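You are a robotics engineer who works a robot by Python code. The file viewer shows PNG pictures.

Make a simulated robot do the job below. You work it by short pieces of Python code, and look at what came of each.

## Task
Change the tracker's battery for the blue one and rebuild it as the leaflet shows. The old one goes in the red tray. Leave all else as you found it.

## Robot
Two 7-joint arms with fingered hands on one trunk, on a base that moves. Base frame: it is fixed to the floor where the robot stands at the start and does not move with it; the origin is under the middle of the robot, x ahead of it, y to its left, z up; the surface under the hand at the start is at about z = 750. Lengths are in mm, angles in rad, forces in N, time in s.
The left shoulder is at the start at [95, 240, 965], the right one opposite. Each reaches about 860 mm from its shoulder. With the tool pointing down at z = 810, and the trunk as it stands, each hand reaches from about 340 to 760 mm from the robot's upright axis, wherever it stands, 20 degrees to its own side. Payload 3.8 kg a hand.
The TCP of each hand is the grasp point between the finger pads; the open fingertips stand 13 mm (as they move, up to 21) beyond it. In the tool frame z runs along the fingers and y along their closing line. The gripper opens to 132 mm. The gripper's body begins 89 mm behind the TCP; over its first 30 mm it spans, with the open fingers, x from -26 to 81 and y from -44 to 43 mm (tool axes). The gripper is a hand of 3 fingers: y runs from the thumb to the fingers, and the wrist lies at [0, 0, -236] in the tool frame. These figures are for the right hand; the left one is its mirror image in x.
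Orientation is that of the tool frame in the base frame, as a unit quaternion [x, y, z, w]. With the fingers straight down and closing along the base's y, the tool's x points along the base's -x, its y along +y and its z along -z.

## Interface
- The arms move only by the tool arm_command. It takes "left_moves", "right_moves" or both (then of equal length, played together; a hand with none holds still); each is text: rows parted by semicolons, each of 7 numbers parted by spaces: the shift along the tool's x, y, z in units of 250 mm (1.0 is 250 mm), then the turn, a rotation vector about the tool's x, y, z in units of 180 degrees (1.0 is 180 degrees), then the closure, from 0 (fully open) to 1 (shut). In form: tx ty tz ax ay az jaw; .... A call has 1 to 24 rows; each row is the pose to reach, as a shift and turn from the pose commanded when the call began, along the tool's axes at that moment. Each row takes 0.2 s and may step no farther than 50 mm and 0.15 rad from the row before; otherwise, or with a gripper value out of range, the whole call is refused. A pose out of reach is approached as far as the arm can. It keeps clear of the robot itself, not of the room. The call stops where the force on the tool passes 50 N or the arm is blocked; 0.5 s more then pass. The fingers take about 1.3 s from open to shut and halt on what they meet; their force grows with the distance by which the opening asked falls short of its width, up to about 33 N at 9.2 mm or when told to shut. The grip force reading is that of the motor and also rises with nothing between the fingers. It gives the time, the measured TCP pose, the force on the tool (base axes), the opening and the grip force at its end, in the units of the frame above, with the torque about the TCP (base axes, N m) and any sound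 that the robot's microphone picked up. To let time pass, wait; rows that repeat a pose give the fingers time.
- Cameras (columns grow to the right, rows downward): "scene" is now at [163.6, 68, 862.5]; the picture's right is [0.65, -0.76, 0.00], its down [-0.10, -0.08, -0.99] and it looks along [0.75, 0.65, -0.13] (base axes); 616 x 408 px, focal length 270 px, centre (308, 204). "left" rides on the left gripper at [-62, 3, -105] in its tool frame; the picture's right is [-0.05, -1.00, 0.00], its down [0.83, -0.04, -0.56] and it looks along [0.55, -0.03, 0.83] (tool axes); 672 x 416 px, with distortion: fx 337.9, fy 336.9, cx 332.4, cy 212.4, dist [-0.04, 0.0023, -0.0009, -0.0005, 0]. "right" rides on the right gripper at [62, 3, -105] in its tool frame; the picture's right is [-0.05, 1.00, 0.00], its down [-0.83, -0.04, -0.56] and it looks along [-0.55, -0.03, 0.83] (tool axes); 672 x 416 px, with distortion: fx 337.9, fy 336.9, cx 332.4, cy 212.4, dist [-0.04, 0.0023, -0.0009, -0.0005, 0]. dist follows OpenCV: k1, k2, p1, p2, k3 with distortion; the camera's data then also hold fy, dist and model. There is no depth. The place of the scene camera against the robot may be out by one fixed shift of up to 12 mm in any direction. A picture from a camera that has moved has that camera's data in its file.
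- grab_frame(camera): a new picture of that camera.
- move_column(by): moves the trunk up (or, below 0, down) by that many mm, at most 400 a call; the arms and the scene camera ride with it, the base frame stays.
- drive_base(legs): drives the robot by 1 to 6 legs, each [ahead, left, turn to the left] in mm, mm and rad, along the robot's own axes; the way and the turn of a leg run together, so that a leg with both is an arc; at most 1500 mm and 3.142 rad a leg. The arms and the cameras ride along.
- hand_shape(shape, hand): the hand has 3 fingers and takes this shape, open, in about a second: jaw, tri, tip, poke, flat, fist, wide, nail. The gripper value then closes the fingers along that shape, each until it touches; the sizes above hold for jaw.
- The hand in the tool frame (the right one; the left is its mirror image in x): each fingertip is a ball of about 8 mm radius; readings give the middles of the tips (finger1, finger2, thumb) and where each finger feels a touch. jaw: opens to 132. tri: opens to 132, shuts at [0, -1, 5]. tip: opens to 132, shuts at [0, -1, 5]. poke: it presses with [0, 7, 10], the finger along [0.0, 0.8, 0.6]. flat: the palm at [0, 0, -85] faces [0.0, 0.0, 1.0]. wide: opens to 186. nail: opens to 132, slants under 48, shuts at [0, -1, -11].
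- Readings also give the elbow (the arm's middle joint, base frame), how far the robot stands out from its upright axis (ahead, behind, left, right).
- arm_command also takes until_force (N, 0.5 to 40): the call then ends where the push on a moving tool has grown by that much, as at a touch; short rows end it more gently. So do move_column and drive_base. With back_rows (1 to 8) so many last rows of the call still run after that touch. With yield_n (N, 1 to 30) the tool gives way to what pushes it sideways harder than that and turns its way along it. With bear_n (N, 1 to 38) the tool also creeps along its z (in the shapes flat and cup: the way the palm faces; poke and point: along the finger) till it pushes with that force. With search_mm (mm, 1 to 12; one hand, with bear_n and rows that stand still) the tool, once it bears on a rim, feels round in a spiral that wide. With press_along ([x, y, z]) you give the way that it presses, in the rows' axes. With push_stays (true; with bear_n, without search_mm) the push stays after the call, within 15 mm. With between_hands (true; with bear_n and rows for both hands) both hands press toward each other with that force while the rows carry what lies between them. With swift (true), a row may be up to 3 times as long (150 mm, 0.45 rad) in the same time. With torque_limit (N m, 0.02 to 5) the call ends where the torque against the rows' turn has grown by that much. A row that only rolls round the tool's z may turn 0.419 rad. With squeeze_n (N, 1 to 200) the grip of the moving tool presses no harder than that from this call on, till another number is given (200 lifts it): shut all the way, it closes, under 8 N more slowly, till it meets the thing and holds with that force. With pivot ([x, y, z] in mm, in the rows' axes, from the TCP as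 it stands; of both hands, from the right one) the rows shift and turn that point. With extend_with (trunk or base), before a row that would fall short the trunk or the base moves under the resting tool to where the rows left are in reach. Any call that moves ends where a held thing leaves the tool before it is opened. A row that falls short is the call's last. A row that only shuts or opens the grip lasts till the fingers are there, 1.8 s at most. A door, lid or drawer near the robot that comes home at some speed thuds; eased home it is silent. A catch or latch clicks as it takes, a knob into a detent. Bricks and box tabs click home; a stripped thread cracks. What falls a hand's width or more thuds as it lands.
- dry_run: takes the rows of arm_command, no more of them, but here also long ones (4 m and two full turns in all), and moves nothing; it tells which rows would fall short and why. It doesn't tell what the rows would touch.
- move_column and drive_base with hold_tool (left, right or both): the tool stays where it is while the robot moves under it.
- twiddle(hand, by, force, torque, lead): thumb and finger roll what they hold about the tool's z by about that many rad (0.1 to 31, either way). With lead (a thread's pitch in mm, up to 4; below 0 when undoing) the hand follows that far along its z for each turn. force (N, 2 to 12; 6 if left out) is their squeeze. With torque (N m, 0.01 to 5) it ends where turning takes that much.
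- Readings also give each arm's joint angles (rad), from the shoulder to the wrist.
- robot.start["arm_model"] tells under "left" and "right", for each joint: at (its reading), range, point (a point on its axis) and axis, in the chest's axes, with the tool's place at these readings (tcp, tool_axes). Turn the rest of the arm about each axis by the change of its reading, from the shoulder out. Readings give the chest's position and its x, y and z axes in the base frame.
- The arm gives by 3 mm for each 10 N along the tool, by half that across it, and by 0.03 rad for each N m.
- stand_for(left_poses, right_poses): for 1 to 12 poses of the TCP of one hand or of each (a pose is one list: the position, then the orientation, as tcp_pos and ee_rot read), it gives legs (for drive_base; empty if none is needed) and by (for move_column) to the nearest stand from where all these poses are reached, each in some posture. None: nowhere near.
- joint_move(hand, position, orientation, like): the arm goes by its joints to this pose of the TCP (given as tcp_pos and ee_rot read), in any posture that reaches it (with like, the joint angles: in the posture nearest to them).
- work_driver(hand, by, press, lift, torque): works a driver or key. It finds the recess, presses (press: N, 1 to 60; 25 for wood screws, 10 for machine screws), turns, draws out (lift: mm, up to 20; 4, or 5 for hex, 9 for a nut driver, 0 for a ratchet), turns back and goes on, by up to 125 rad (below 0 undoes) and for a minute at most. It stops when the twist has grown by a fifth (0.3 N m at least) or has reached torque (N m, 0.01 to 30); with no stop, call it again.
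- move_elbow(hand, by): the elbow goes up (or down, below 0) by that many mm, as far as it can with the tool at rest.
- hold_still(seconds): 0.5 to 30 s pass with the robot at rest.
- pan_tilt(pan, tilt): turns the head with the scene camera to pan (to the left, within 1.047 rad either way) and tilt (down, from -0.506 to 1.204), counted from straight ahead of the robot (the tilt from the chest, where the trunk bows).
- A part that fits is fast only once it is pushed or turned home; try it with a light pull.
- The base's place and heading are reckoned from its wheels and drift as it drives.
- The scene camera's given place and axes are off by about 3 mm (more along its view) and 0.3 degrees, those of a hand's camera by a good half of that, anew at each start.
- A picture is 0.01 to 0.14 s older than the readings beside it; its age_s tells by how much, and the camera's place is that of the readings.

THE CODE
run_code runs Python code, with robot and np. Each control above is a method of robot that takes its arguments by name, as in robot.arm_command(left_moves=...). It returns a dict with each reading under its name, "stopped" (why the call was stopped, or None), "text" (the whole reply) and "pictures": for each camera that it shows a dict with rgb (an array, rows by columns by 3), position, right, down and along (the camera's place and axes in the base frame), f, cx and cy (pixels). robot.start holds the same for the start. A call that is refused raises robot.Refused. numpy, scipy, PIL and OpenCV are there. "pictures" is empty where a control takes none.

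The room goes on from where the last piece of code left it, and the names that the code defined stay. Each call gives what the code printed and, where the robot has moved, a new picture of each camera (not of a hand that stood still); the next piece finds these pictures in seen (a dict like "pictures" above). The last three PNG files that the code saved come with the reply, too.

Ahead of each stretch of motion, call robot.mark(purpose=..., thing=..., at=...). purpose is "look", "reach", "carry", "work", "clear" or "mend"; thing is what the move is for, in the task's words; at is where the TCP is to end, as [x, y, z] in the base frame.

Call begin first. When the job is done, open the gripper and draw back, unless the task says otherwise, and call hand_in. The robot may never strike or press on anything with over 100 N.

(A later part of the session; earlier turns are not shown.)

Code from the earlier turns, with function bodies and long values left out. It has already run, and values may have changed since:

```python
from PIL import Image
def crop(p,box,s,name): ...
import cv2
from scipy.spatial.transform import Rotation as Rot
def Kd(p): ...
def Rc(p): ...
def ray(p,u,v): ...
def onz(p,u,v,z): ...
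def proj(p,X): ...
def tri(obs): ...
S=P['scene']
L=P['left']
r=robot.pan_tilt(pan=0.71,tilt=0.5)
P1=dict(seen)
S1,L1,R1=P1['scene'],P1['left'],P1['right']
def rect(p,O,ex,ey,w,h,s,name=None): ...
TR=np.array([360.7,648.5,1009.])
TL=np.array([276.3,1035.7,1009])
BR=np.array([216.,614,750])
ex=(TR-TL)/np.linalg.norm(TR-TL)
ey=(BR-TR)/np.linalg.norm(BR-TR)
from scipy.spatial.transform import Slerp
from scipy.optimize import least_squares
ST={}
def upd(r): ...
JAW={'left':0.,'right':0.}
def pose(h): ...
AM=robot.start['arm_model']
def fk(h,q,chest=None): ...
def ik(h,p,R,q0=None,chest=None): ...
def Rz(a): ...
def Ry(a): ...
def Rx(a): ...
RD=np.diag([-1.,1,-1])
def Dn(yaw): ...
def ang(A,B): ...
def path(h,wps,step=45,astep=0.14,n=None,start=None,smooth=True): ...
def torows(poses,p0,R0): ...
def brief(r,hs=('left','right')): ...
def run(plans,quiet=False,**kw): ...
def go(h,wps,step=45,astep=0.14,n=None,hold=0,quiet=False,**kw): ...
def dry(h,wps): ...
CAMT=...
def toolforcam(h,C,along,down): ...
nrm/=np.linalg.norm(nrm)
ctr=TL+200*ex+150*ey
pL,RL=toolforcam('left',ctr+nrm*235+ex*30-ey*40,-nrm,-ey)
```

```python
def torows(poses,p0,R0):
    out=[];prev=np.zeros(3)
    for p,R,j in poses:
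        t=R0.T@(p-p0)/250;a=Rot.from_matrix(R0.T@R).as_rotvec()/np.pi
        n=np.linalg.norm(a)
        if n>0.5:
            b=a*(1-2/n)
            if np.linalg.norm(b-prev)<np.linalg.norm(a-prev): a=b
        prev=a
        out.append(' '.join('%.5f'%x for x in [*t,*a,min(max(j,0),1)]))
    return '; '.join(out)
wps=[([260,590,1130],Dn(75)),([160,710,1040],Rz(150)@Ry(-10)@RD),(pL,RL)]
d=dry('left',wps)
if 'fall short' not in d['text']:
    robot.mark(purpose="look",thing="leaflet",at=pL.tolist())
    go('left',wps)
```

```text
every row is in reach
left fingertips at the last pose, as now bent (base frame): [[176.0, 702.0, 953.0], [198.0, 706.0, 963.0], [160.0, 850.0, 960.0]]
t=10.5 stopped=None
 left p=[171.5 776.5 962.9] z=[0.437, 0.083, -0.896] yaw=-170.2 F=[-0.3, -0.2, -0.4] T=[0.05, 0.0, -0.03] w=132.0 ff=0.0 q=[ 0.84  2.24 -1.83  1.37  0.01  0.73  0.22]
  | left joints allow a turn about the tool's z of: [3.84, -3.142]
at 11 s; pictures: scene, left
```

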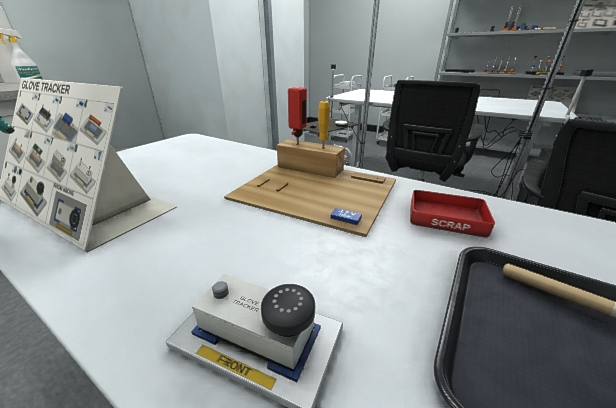

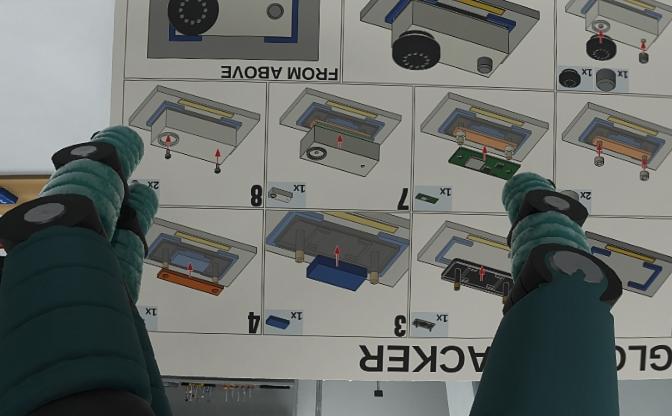

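```python
LF=seen['left']
fr=[robot.grab_frame(camera='left')['pictures']['left']['rgb'].astype(float) for i in range(5)]
LFa=np.mean(fr+[LF['rgb']],0).astype(np.uint8)
im=LFa[::-1,::-1].copy()
crop(im,(0,205,265,416),5,'a.png')
crop(im,(255,205,555,340),5,'b.png')
crop(im,(140,75,540,210),4,'c.png')
```

```text
at 11 s; pictures: a.png, b.png, c.png
```

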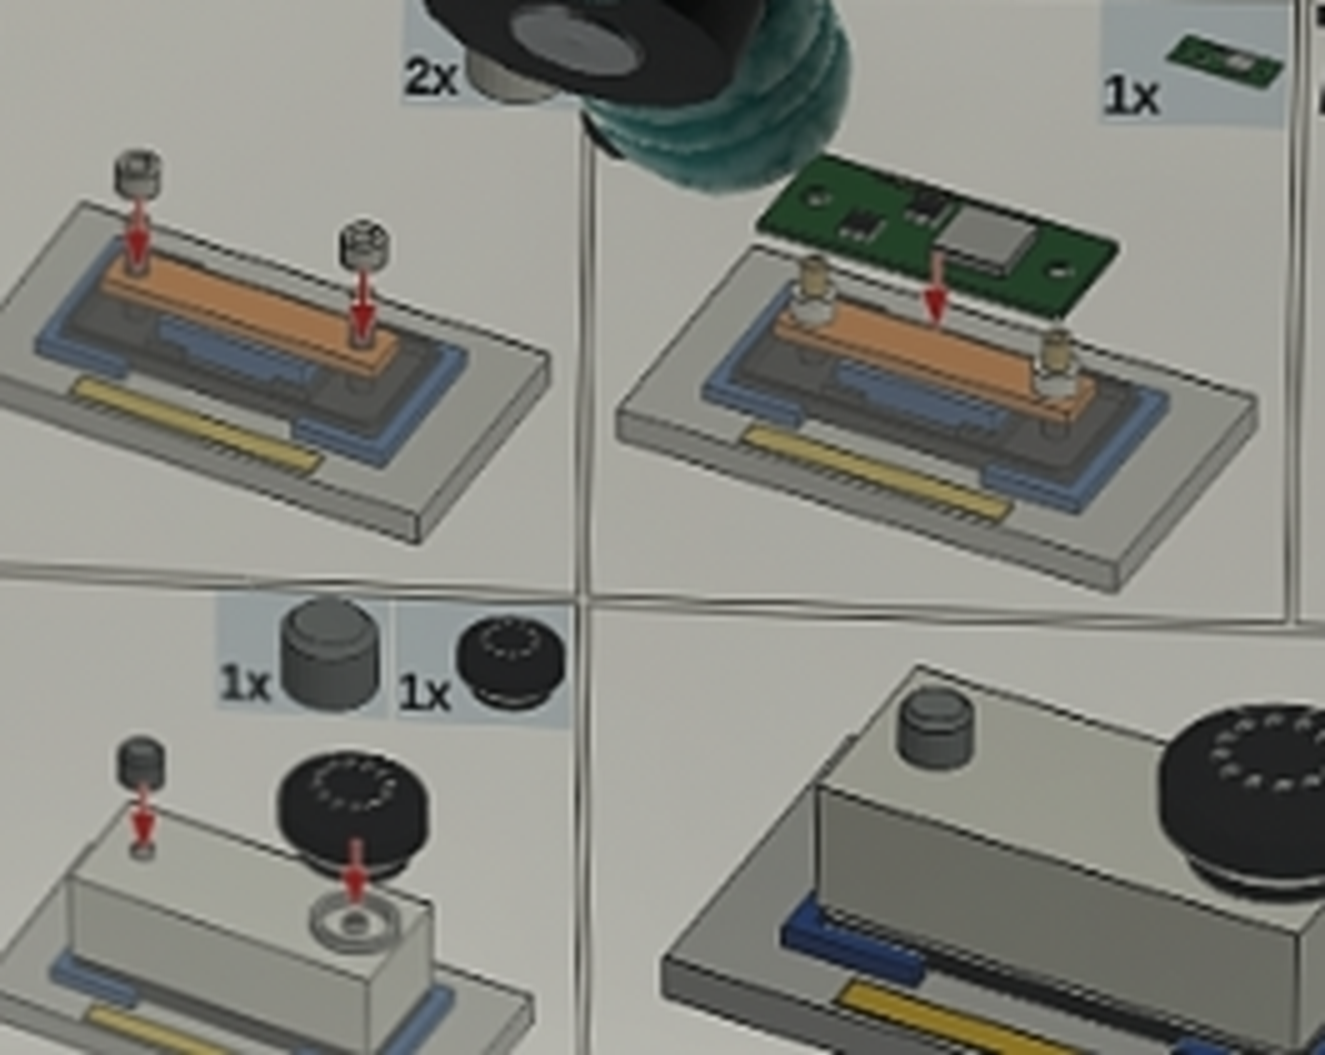

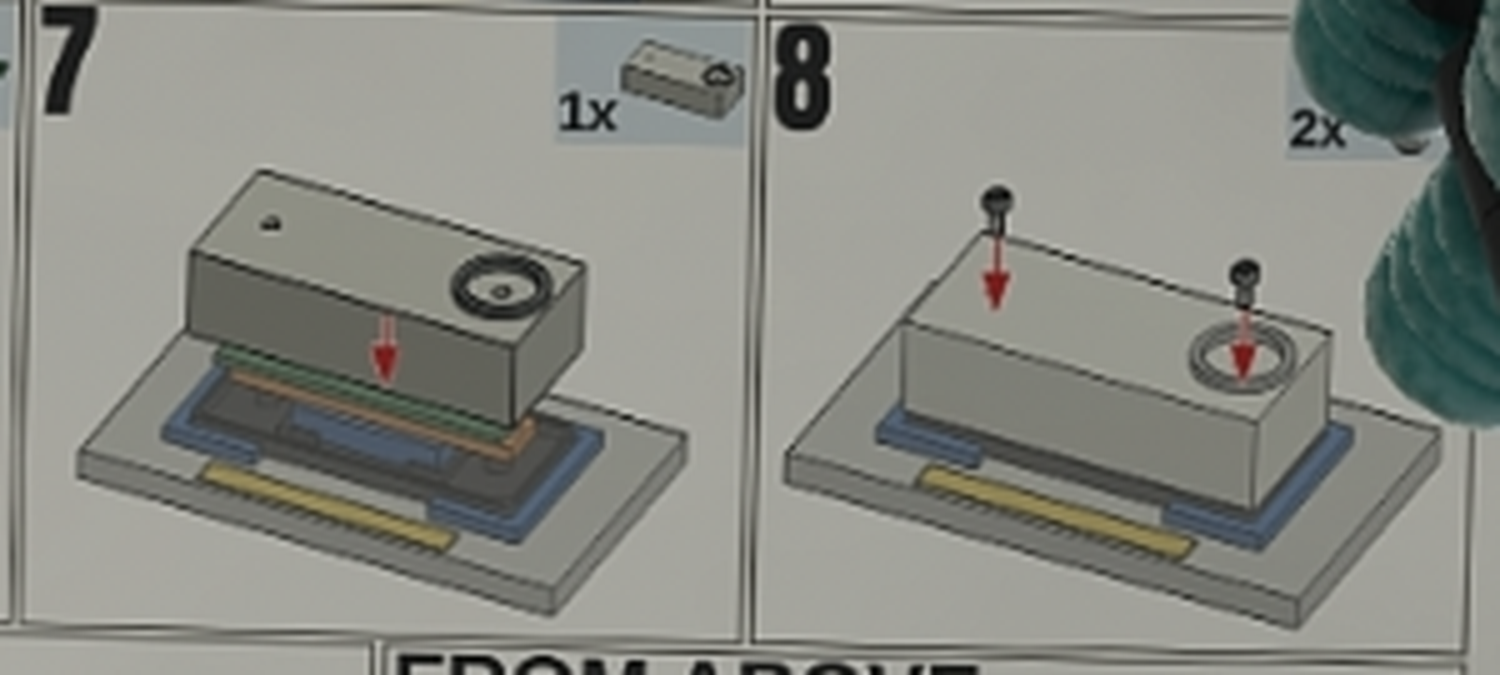

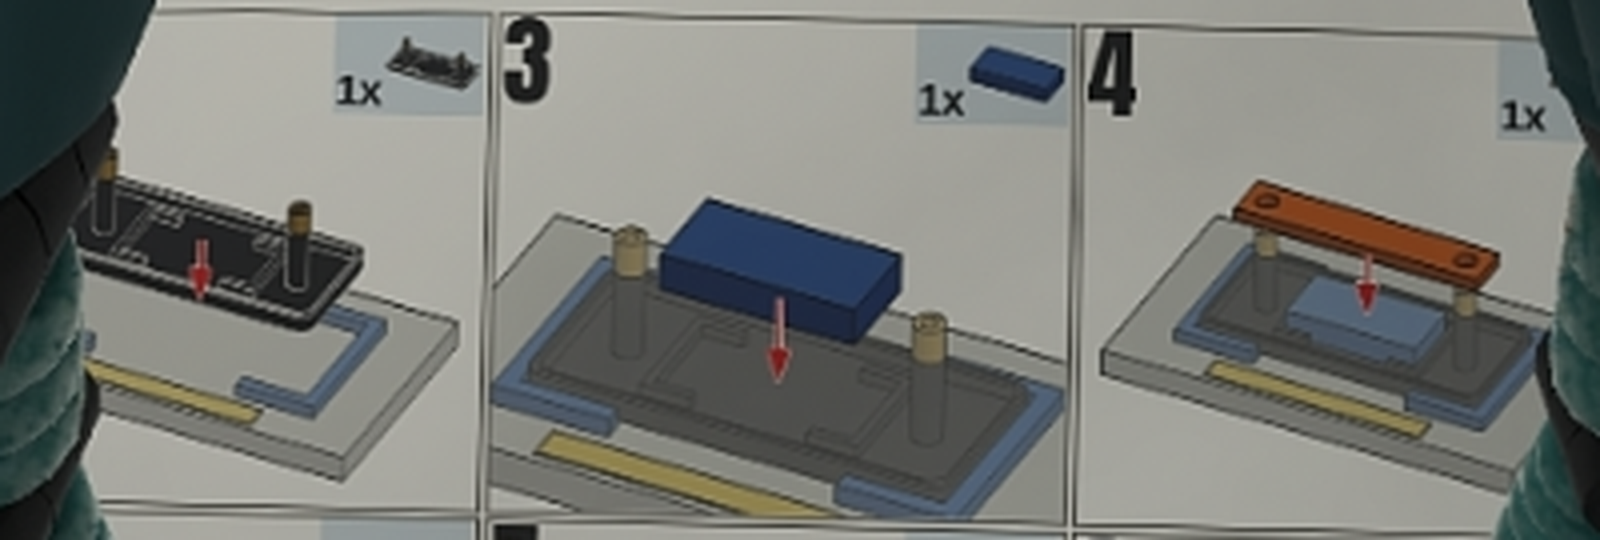

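```python
crop(L1,(420,150,672,416),4,'a.png')
crop(L,(420,220,672,416),4,'b.png')
crop(im,(230,330,560,416),4,'c.png')
for uv in [(465,190),(455,225),(507,230),(470,305),(490,265),(620,255)]:
    print(uv,[onz(L1,*uv,z)[:2].round() for z in (100,300,500,700)])
```

```text
(465, 190) [array([-188.,  -98.]), array([-78.,  -1.]), array([32., 96.]), array([142., 193.])]
(455, 225) [array([-364., -102.]), array([-225.,   -4.]), array([-85.,  94.]), array([ 55., 191.])]
(507, 230) [array([-380., -343.]), array([-237., -204.]), array([-95., -66.]), array([47., 73.])]
(470, 305) [array([-873., -317.]), array([-648., -183.]), array([-422.,  -49.]), array([-196.,   85.])]
(490, 265) [array([-589., -333.]), array([-411., -196.]), array([-234.,  -59.]), array([-56.,  78.])]
(620, 255) [array([-500., -952.]), array([-337., -711.]), array([-175., -470.]), array([ -12., -229.])]
at 11 s; pictures: a.png, b.png, c.png
```

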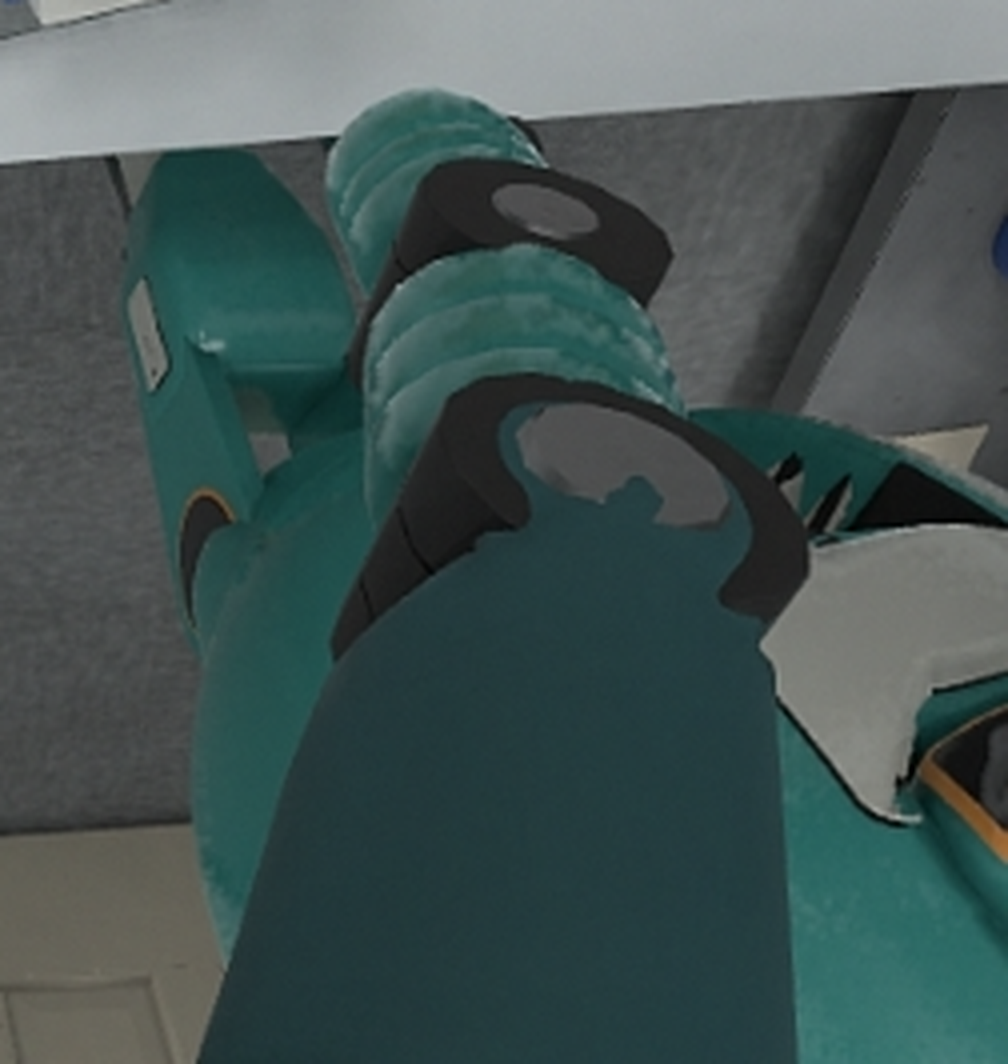

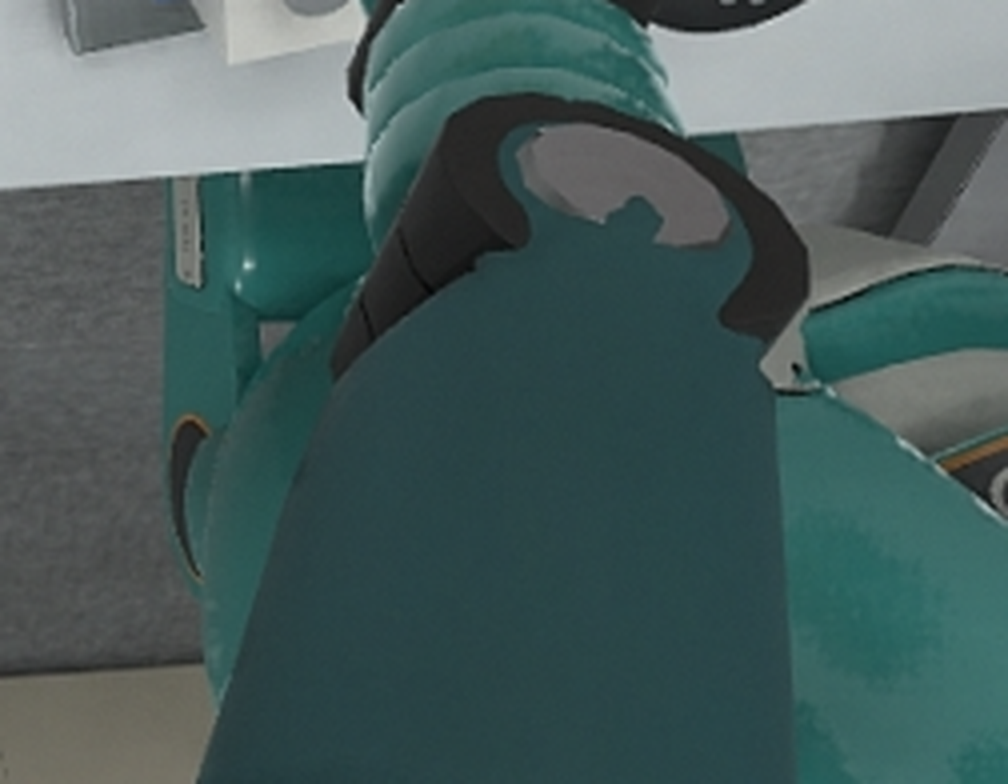

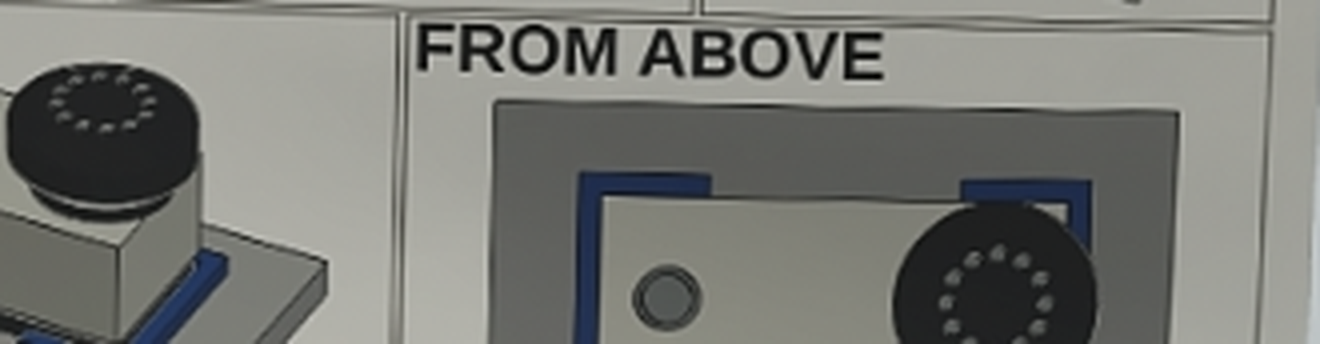

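```python
wps=[([175,720,1050],Rz(165)@Ry(-10)@RD),([270,460,1150],Dn(90))]
d=dry('left',wps)
if 'fall short' not in d['text']:
    robot.mark(purpose="clear",thing="leaflet",at=[270,460,1150])
    go('left',wps)
```

```text
every row is in reach
left fingertips at the last pose, as now bent (base frame): [[197.0, 471.0, 1144.0], [197.0, 447.0, 1144.0], [346.0, 460.0, 1145.0]]
t=14.0 stopped=None
 left p=[ 270.2  461.6 1149.1] z=[-0.003, 0.0, -1.0] yaw=90.0 F=[0.6, -0.2, -0.4] T=[0.03, 0.03, 0.01] w=132.0 ff=0.0 q=[ 0.93  2.28 -0.61  1.99 -0.93  1.59  0.22]
  | left joints allow a turn about the tool's z of: [3.316, -2.967]
at 14 s; pictures: scene, left
```

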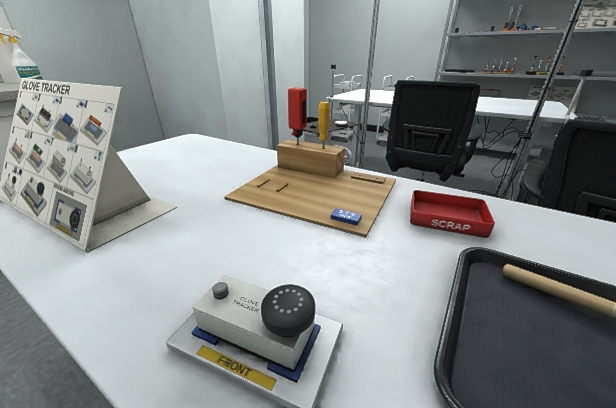

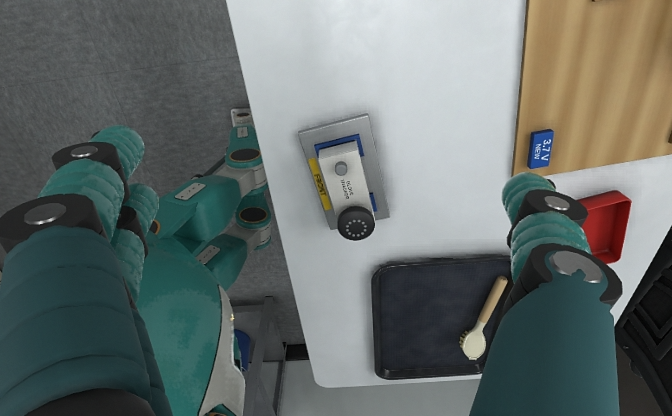

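```python
L2=seen['left']
crop(L2,(110,90,330,416),3.5,'a.png')
crop(L2,(285,100,405,250),8,'b.png')
def ony(p,u,v,y):
    r=ray(p,u,v); o=np.array(p['position']); return o+r*(y-o[1])/r[1]
for uv in [(238,110),(243,157),(235,185),(190,191),(152,228),(255,215),(245,250),(220,290),(232,320),(244,380),(215,268)]:
    print(uv,[ony(L2,*uv,y).round() for y in (150,80,0,-80)])
print([onz(L2,*uv,750) for uv in [(226,0),(270,190),(315,380)]])
```

```text
(238, 110) [array([-51., 150.,  70.]), array([-111.,   80., -153.]), array([-179.,    0., -408.]), array([-248.,  -80., -663.])]
(243, 157) [array([ 53., 150., 457.]), array([ 13.,  80., 307.]), array([-33.,   0., 135.]), array([-78., -80., -36.])]
(235, 185) [array([ 69., 150., 604.]), array([ 31.,  80., 481.]), array([-11.,   0., 341.]), array([-54., -80., 201.])]
(190, 191) [array([-19., 150., 638.]), array([-72.,  80., 522.]), array([-134.,    0.,  389.]), array([-195.,  -80.,  256.])]
(152, 228) [array([-40., 150., 772.]), array([-98.,  80., 682.]), array([-164.,    0.,  578.]), array([-230.,  -80.,  474.])]
(255, 215) [array([135., 150., 717.]), array([110.,  80., 616.]), array([ 81.,   0., 500.]), array([ 53., -80., 384.])]
(245, 250) [array([138., 150., 821.]), array([114.,  80., 740.]), array([ 86.,   0., 646.]), array([ 58., -80., 553.])]
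(220, 290) [array([121., 150., 912.]), array([ 94.,  80., 848.]), array([ 63.,   0., 774.]), array([ 31., -80., 701.])]
(232, 320) [array([152., 150., 964.]), array([130.,  80., 910.]), array([105.,   0., 847.]), array([ 80., -80., 785.])]
(244, 380) [array([ 185.,  150., 1047.]), array([ 170.,   80., 1007.]), array([152.,   0., 963.]), array([134., -80., 918.])]
(215, 268) [array([101., 150., 867.]), array([ 70.,  80., 794.]), array([ 34.,   0., 711.]), array([ -1., -80., 628.])]
[array([129.69, 506.28, 750.  ]), array([172.67, 226.78, 750.  ]), array([ 262.74, -367.53,  750.  ])]
at 14 s; pictures: a.png, b.png
```

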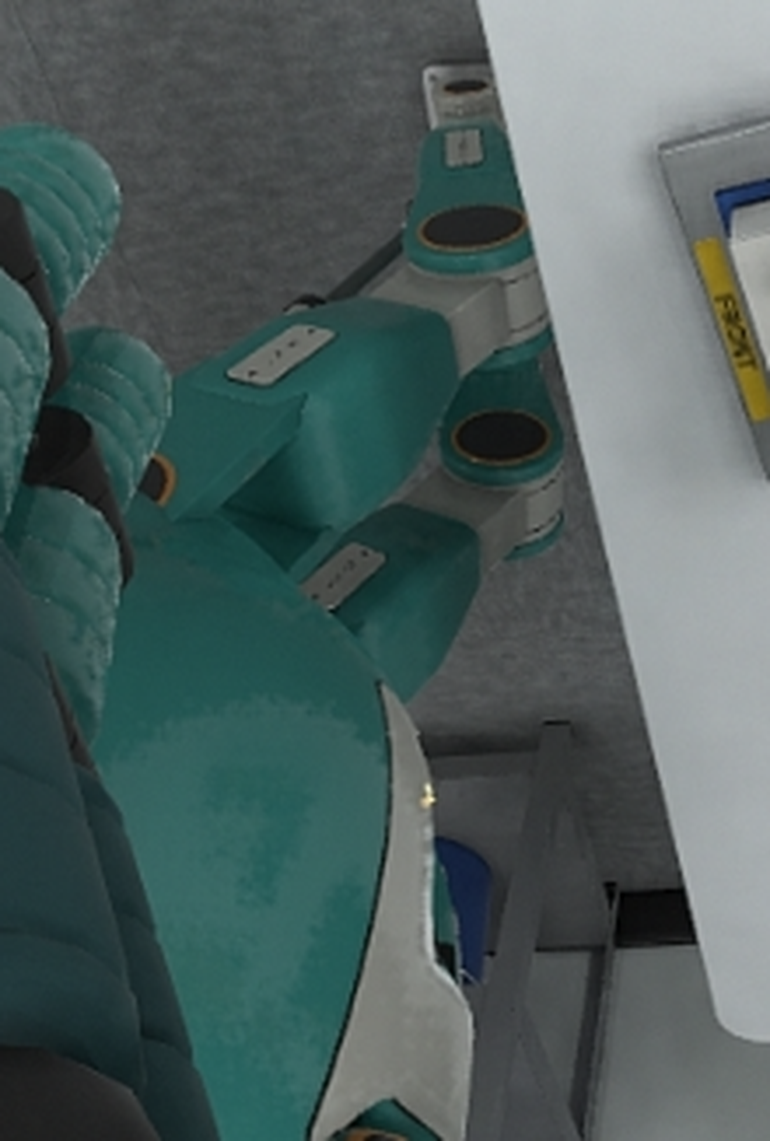

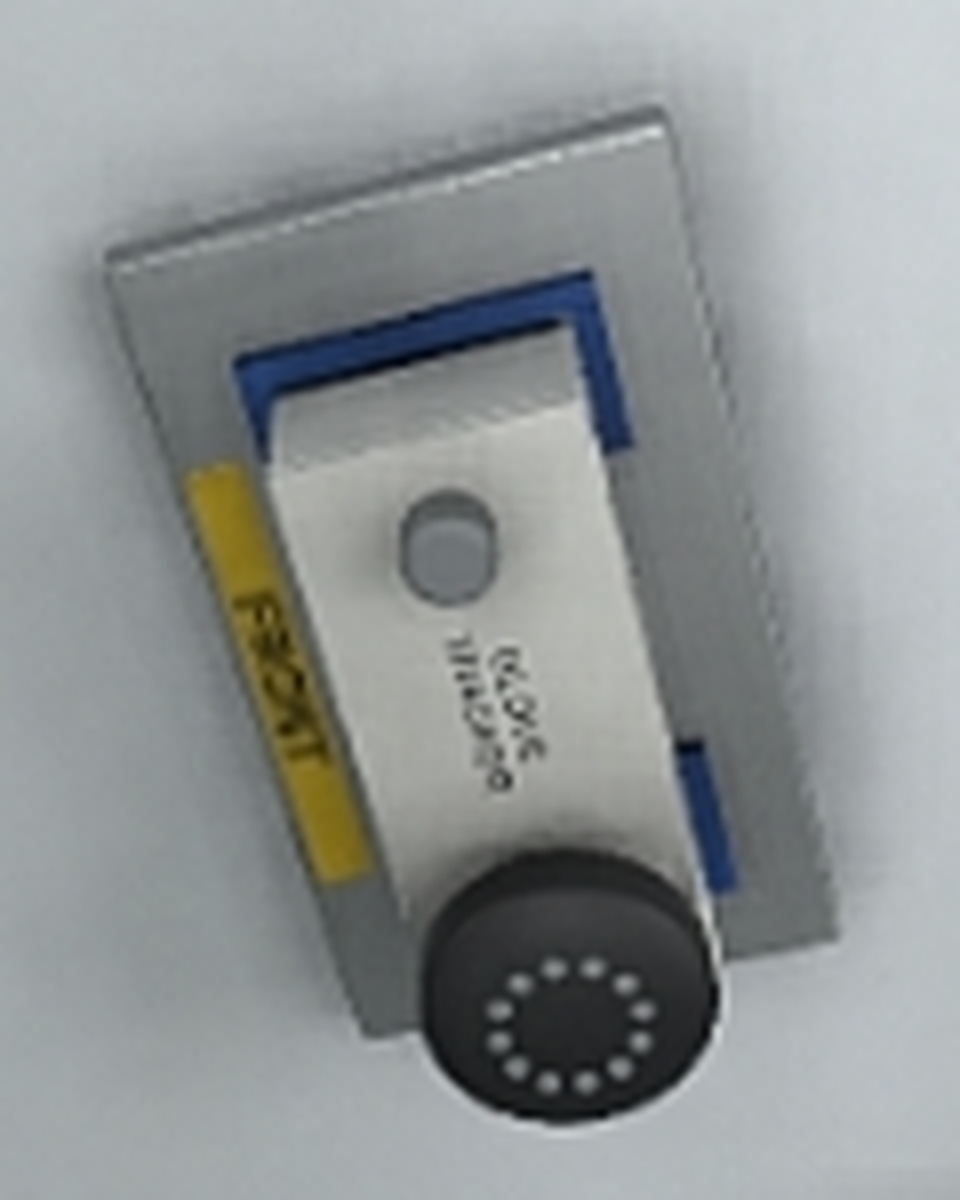

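```python
def c2(x0,y0,s): return lambda u,v:(x0+(u+.5)/s-.5,y0+(v+.5)/s-.5)
a=c2(410,80,5);b=c2(285,100,8)
print('cover BL top',tri([(L,*a(330,541)),(L2,*b(582,402))]))
print('cover FL top',tri([(L,*a(336,778)),(L2,*b(272,477))]))
print('plate BL top',tri([(L,*a(103,363)),(L2,*b(667,122))]))
print('plate FL top',tri([(L,*a(147,766)),(L2,*b(108,270))]))
print('plate BR top',tri([(L,*a(1053,148)),(L2,*b(840,938))]))
print('cap',tri([(L,*a(447,680)),(L2,*b(450,563))]))
print('puck',tri([(L,*a(1015,632)),(L2,*b(570,1025))]))
print('cover BR top',onz(L,*a(1036,397),803))
print('bat',[onz(L2,*uv,765) for uv in [(531,133),(554,130),(549,166),(528,168)]])
print('tray',[onz(R1,*uv,780) for uv in [(364,213),(439,186),(457,237),(384,261)]])
def inrobot(p,R,X,Y,H):
    "pose as it would be seen if the robot stood at X,Y,H; mapped on to the present stand"
    x0,y0,h0=ST['robot x, y, heading'];M=Rz(np.degrees(h0)-H)
    return M@(np.array(p,float)-[X,Y,0])+[x0,y0,0],M@R
def test(h,p,R,X,Y,H):
    p,R=inrobot(p,R,X,Y,H);r=robot.stand_for(**{h+'_poses':[list(p)+list(Rot.from_matrix(R).as_quat())]});return (r['legs'],r['by'])
for (X,Y,H) in [(0,370,-40),(-10,400,-45)]:
    print(X,Y,H)
    for n,h,p,R in [('drv','left',[755,596,945],Dn(105)),('drvup','left',[755,596,1020],Dn(105)),('drv2','left',[755,596,945],Dn(15)),('scrL','left',[294,306,1000],Dn(105)),('scrR','left',[320,215,1000],Dn(105)),('batt','left',[618,331,765],Dn(105)),('in','left',[307,260,772],Dn(107)),('inR','right',[307,260,772],Dn(107)),('inR2','right',[307,260,772],Dn(-73)),('tray','left',[735,165,775],Rz(-33)@Ry(-30)@Dn(180))]:
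        print(' ',n,test(h,p,R,X,Y,H))
```

```text
cover BL top (array([310.84, 330.49, 804.3 ]), [array([-1. , -0.1]), array([0.1, 0.6])])
cover FL top (array([256.13, 314.28, 807.44]), [array([-1.1, -0.2]), array([0.1, 0.7])])
plate BL top (array([325.94, 367.39, 758.48]), [array([-1.1, -0.1]), array([-0. ,  0.8])])
plate FL top (array([222.46, 334.16, 760.14]), [array([-0.7, -0.1]), array([0. , 0.6])])
plate BR top (array([384.2 , 187.74, 761.3 ]), [array([-1.9,  0.2]), array([0.3, 0.8])])
cap (array([288.62, 304.66, 817.84]), [array([-0.4, -0.1]), array([0. , 0.3])])
puck (array([317.31, 216.64, 837.84]), [array([-1.9, -0.1]), array([0.3, 0.9])])
cover BR top [348.57 201.63 803.  ]
bat [array([576.73, 357.29, 765.  ]), array([610.76, 364.22, 765.  ]), array([627.29, 304.51, 765.  ]), array([593.8 , 298.97, 765.  ])]
tray [array([719.41,  86.31, 780.  ]), array([669.94, 215.4 , 780.  ]), array([784.35, 263.96, 780.  ]), array([838.03, 126.38, 780.  ])]
0 370 -40
  drv ([[75.0, 75.0, 0.0]], 0.0)
  drvup ([[75.0, 75.0, 0.0]], 0.0)
  drv2 ([[75.0, 75.0, 0.0]], 0.0)
  scrL ([], 0.0)
  scrR ([], 0.0)
  batt ([], -100.0)
  in ([], 0.0)
  inR ([], 0.0)
  inR2 ([], 0.0)
  tray ([], -200.0)
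-10 400 -45
  drv ([[75.0, 75.0, 0.0]], 0.0)
  drvup ([[75.0, 75.0, 0.0]], 0.0)
  drv2 ([[75.0, 75.0, 0.0]], 0.0)
  scrL ([], 0.0)
  scrR ([], 0.0)
  batt ([], -100.0)
  in ([], 0.0)
  inR ([], 0.0)
  inR2 ([], 0.0)
  tray ([], -200.0)
at 14 s; pictures: scene
```

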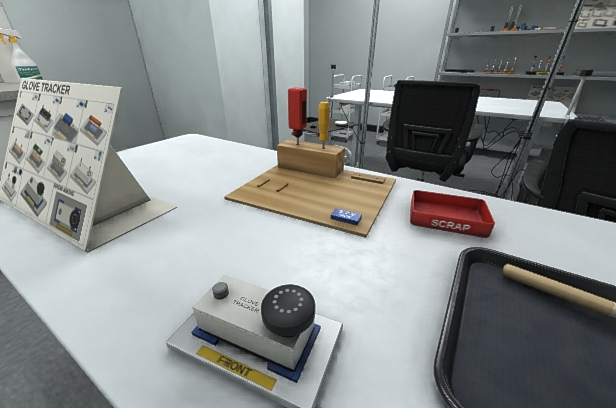

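```python
def chest_at(X,Y,H,h=200):
    x=np.interp(h,[0,100,200],[62,32,-7]);z=980+h*0.99;b=np.interp(h,[0,100,200],[.592,.40,.161])
    return np.array([X,Y,0])+Rz(H)@[x,0,z],Rz(H)@Ry(np.degrees(b))
rng=np.random.default_rng(0)
def best(h,p,R,ch,N=6):
    rg=np.array(AM[h]['range']);out=[]
    for i in range(N):
        q0=ST[h+'_joint angles'] if i==0 else rng.uniform(rg[:,0],rg[:,1])
        q,e=ik(h,np.array(p,float),R,q0,ch);out.append((round(e,1),q))
        if e<1:break
    return min(out,key=lambda t:t[0])
for (X,Y,H) in [(0,370,-40),(20,380,-40),(30,390,-35),(20,360,-50)]:
    ch=chest_at(X,Y,H);print(X,Y,H,'D',(202-.1436*Y-X)*.99)
    for n,h,p,R in [('drv','left',[755,596,945],Dn(105)),('drvup','left',[755,596,1020],Dn(105)),('batt','left',[602,331,765],Dn(105))]:
        print(' ',n,best(h,p,R,ch),test(h,p,R,X,Y,H))
p,R=inrobot([755,596,945],Dn(105),20,380,-40);print(p);dry('left',[(p,R)])
```

```text
0 370 -40 D 147.37932
  drv (np.float64(0.0), array([ 1.04,  1.52, -0.95,  0.94, -1.45,  1.51,  0.64])) ([[75.0, 75.0, 0.0]], 0.0)
  drvup (np.float64(0.0), array([ 1.19,  1.55, -0.92,  0.9 , -1.5 ,  1.68,  0.62])) ([[75.0, 75.0, 0.0]], 0.0)
  batt (np.float64(0.0), array([ 0.96,  1.09, -1.03,  1.45, -1.82,  1.3 ,  1.5 ])) ([], -100.0)
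20 380 -40 D 126.15767999999998
  drv (np.float64(0.0), array([ 0.97,  1.58, -0.91,  1.1 , -1.42,  1.48,  0.74])) ([[75.0, 75.0, 0.0]], 0.0)
  drvup (np.float64(0.0), array([ 1.11,  1.61, -0.88,  1.07, -1.46,  1.66,  0.73])) ([[75.0, 75.0, 0.0]], 0.0)
  batt (np.float64(0.0), array([ 0.95,  1.08, -1.02,  1.52, -1.85,  1.32,  1.58])) ([], 0.0)
30 390 -35 D 114.83603999999998
  drv (np.float64(0.0), array([ 1.12,  1.45, -0.96,  1.09, -1.51,  1.53,  0.78])) ([[75.0, 75.0, 0.0]], 0.0)
  drvup (np.float64(0.0), array([ 1.25,  1.48, -0.93,  1.06, -1.53,  1.69,  0.76])) ([[75.0, 75.0, 0.0]], 0.0)
  batt (np.float64(0.0), array([ 1.04,  0.94, -1.07,  1.44, -1.87,  1.35,  1.56])) ([], -100.0)
20 360 -50 D 129.00096
  drv (np.float64(0.0), array([ 0.59,  1.92, -0.98,  1.21, -1.03,  1.22,  0.61])) ([[0.0, 75.0, 0.0]], 0.0)
  drvup (np.float64(0.0), array([ 0.67,  1.99, -0.91,  1.18, -1.05,  1.4 ,  0.6 ])) ([[0.0, 75.0, 0.0]], 0.0)
  batt (np.float64(0.0), array([ 0.7 ,  1.37, -0.93,  1.72, -1.79,  1.18,  1.65])) ([], 0.0)
[421.84 635.59 945.  ]
every row is in reach
left fingertips at the last pose, as now bent (base frame): [[371.0, 580.0, 941.0], [390.0, 567.0, 941.0], [466.0, 696.0, 942.0]]
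at 14 s; pictures: scene
```

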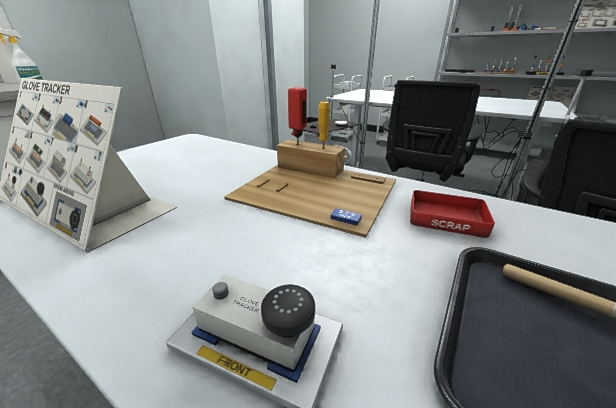

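```python
a=c2(420,150,4);b=c2(110,90,3.5)
print('thigh plate',tri([(L1,*a(147,335)),(L2,*b(280,353))]))
print('hip cap front',tri([(L1,*a(205,492)),(L2,*b(175,472))]))
print('thigh corner',tri([(L1,*a(205,345)),(L2,*b(305,398))]))
def dtest(h,p,R,X,Y,H):
    p,R=inrobot(p,R,X,Y,H);ps=path(h,[(p,R)],n=1)
    if len(ps)>24: ps=[ps[i] for i in np.round(np.linspace(0,len(ps)-1,24)).astype(int)]
    return robot.dry_run(**{h+'_moves':torows(ps,*pose(h))})['text'].split('\n')[0][:260]
for (X,Y,H) in [(5,370,-35)]:
    print(X,Y,H,'D',(202-.1436*Y-X)*.99)
    for n,h,p,R in [('drv','left',[755,596,945],Dn(105)),('drvup','left',[755,596,1020],Dn(105)),('yel','left',[779,522,930],Dn(105)),('hold','left',[825,420,950],Dn(105)),('scrL','left',[289,305,1000],Dn(107)),('scrL','left',[289,305,1000],Dn(17)),('scrL','left',[289,305,1000],Dn(197)),('scrR','left',[317,217,1000],Dn(107)),('batt','left',[602,331,765],Dn(105)),('in','left',[307,260,772],Dn(107)),('inR','right',[307,260,772],Dn(107)),('inR2','right',[307,260,772],Dn(-73)),('tray','left',[725,175,785],Rz(-33)@Ry(-30)@Dn(180))]:
        print(' ',n,dtest(h,p,R,X,Y,H))
crop(S,(0,300,120,408),6,'a.png')
```

```text
thigh plate (array([-27.48, 140.8 , 619.07]), [array([0.3, 0.2]), array([ 0.1, -0.3])])
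hip cap front (array([-33.05, 147.99, 754.94]), [array([0.8, 0.7]), array([ 0.4, -1. ])])
thigh corner (array([ -3.03, 127.29, 655.99]), [array([-1.3, -0.8]), array([-0.5,  1.5])])
5 370 -35 D 142.42932
  drv every row is in reach
  drvup every row is in reach
  yel every row is in reach
  hold left hand would fall short: row 9, 10 (row 9: the arm is stretched; short by 9.0 mm and 0.017 rad; no clear posture reaches the last pose from here; it does with the base 100.0 mm ahead and 0.0 to the left; it does with the tool turned by [0.401, -0.332, 0.0] 
  scrL every row is in reach
  scrL every row is in reach
  scrL left hand would fall short: row 14, 15, 16, 17, 18 (row 14: joint 2, 7 at its end (1 is at the shoulder); short by 5.0 mm and 0.035 rad; another posture of the arm reaches the last pose; with extend_with the robot looks for a place from which the rows are in r
  scrR every row is in reach
  batt every row is in reach
  in every row is in reach
  inR every row is in reach
  inR2 every row is in reach
  tray every row is in reach
at 14 s; pictures: scene, a.png
```

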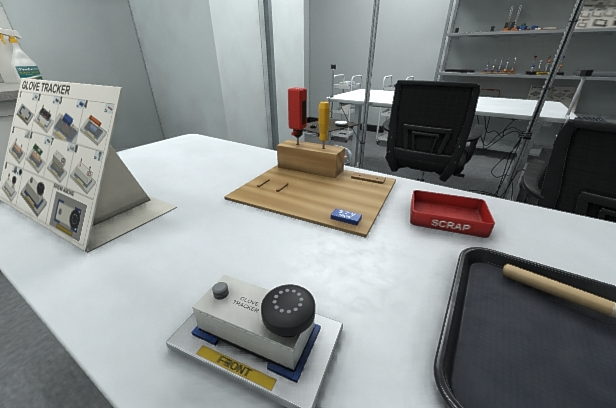

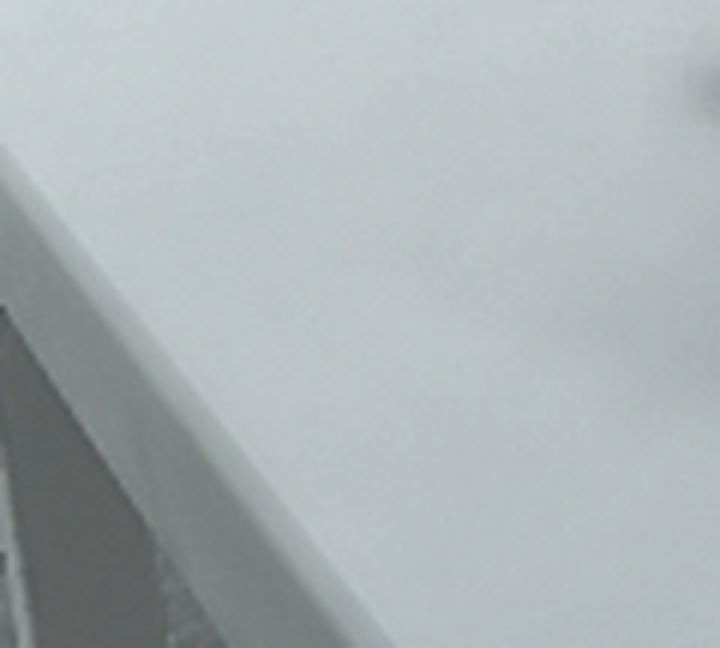

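```python
x0,y0,h0=ST['robot x, y, heading'];th=np.radians(-37)-h0
d=Rz(-np.degrees(h0))[:2,:2]@np.array([10-x0,368-y0])
V=np.array([[np.sin(th),-(1-np.cos(th))],[1-np.cos(th),np.sin(th)]])/th
al=np.linalg.solve(V,d);print(al,th)
robot.mark(purpose="reach",thing="tracker and driver",at=[502,573,1149])
r=upd(robot.drive_base(legs=[[float(al[0]),float(al[1]),float(th)]]));brief(r);print(r['robot x, y, heading'])
r=upd(robot.pan_tilt(pan=0.45,tilt=0.85));print(r['robot x, y, heading'],r['chest position'])
```

```text
[-107.07  361.08] -0.6447718232379019
t=18.0 stopped=None
 left p=[ 510.4  557.6 1149.7] z=[0.003, 0.004, -1.0] yaw=52.5 F=[-0.6, -0.6, 0.3] T=[-0.04, 0.03, -0.03] w=132.0 ff=0.1 q=[ 0.93  2.29 -0.61  1.99 -0.93  1.59  0.23]
 right p=[ 387.8  126.7 1180.8] z=[0.002, -0.001, -1.0] yaw=-37.7 F=[-0.2, 0.0, 0.1] T=[0.0, -0.05, -0.01] w=131.8 ff=0.0 q=[ 1.95  0.42 -0.91  1.24  1.69 -2.   -0.25]
[14.9, 360.1, -0.662]
[15.0, 360.2, -0.662] [4.2, 366.6, 1179.0]
at 19 s; pictures: scene, right, left
```

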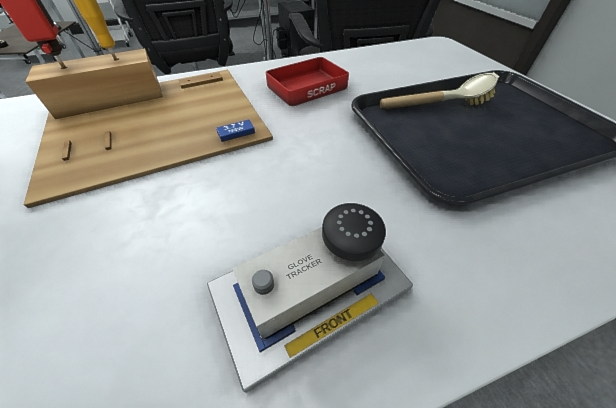

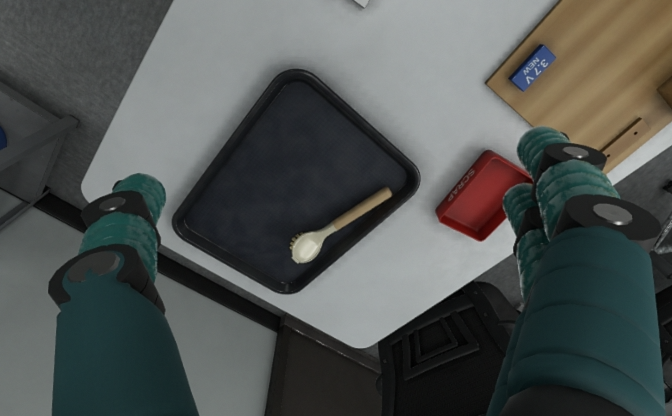

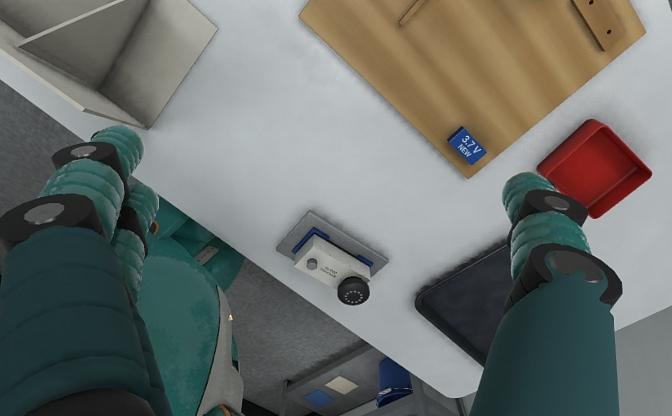

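```python
def grab(cam,n=4):
    ps=[robot.grab_frame(camera=cam)['pictures'][cam] for i in range(n)]
    p=dict(ps[-1]);p['rgb']=np.mean([q['rgb'].astype(float) for q in ps],0).round().astype(np.uint8);return p
S3=grab('scene');L3=grab('left');R3=grab('right')
print(S3['position'],S3['along'])
crop(S3,(195,190,425,400),5,'a.png')
crop(L3,(265,200,400,315),8,'b.png')
```

```text
[ 184.4  274.6 1023.5] [ 0.65 -0.14 -0.75]
at 19 s; pictures: a.png, b.png
```

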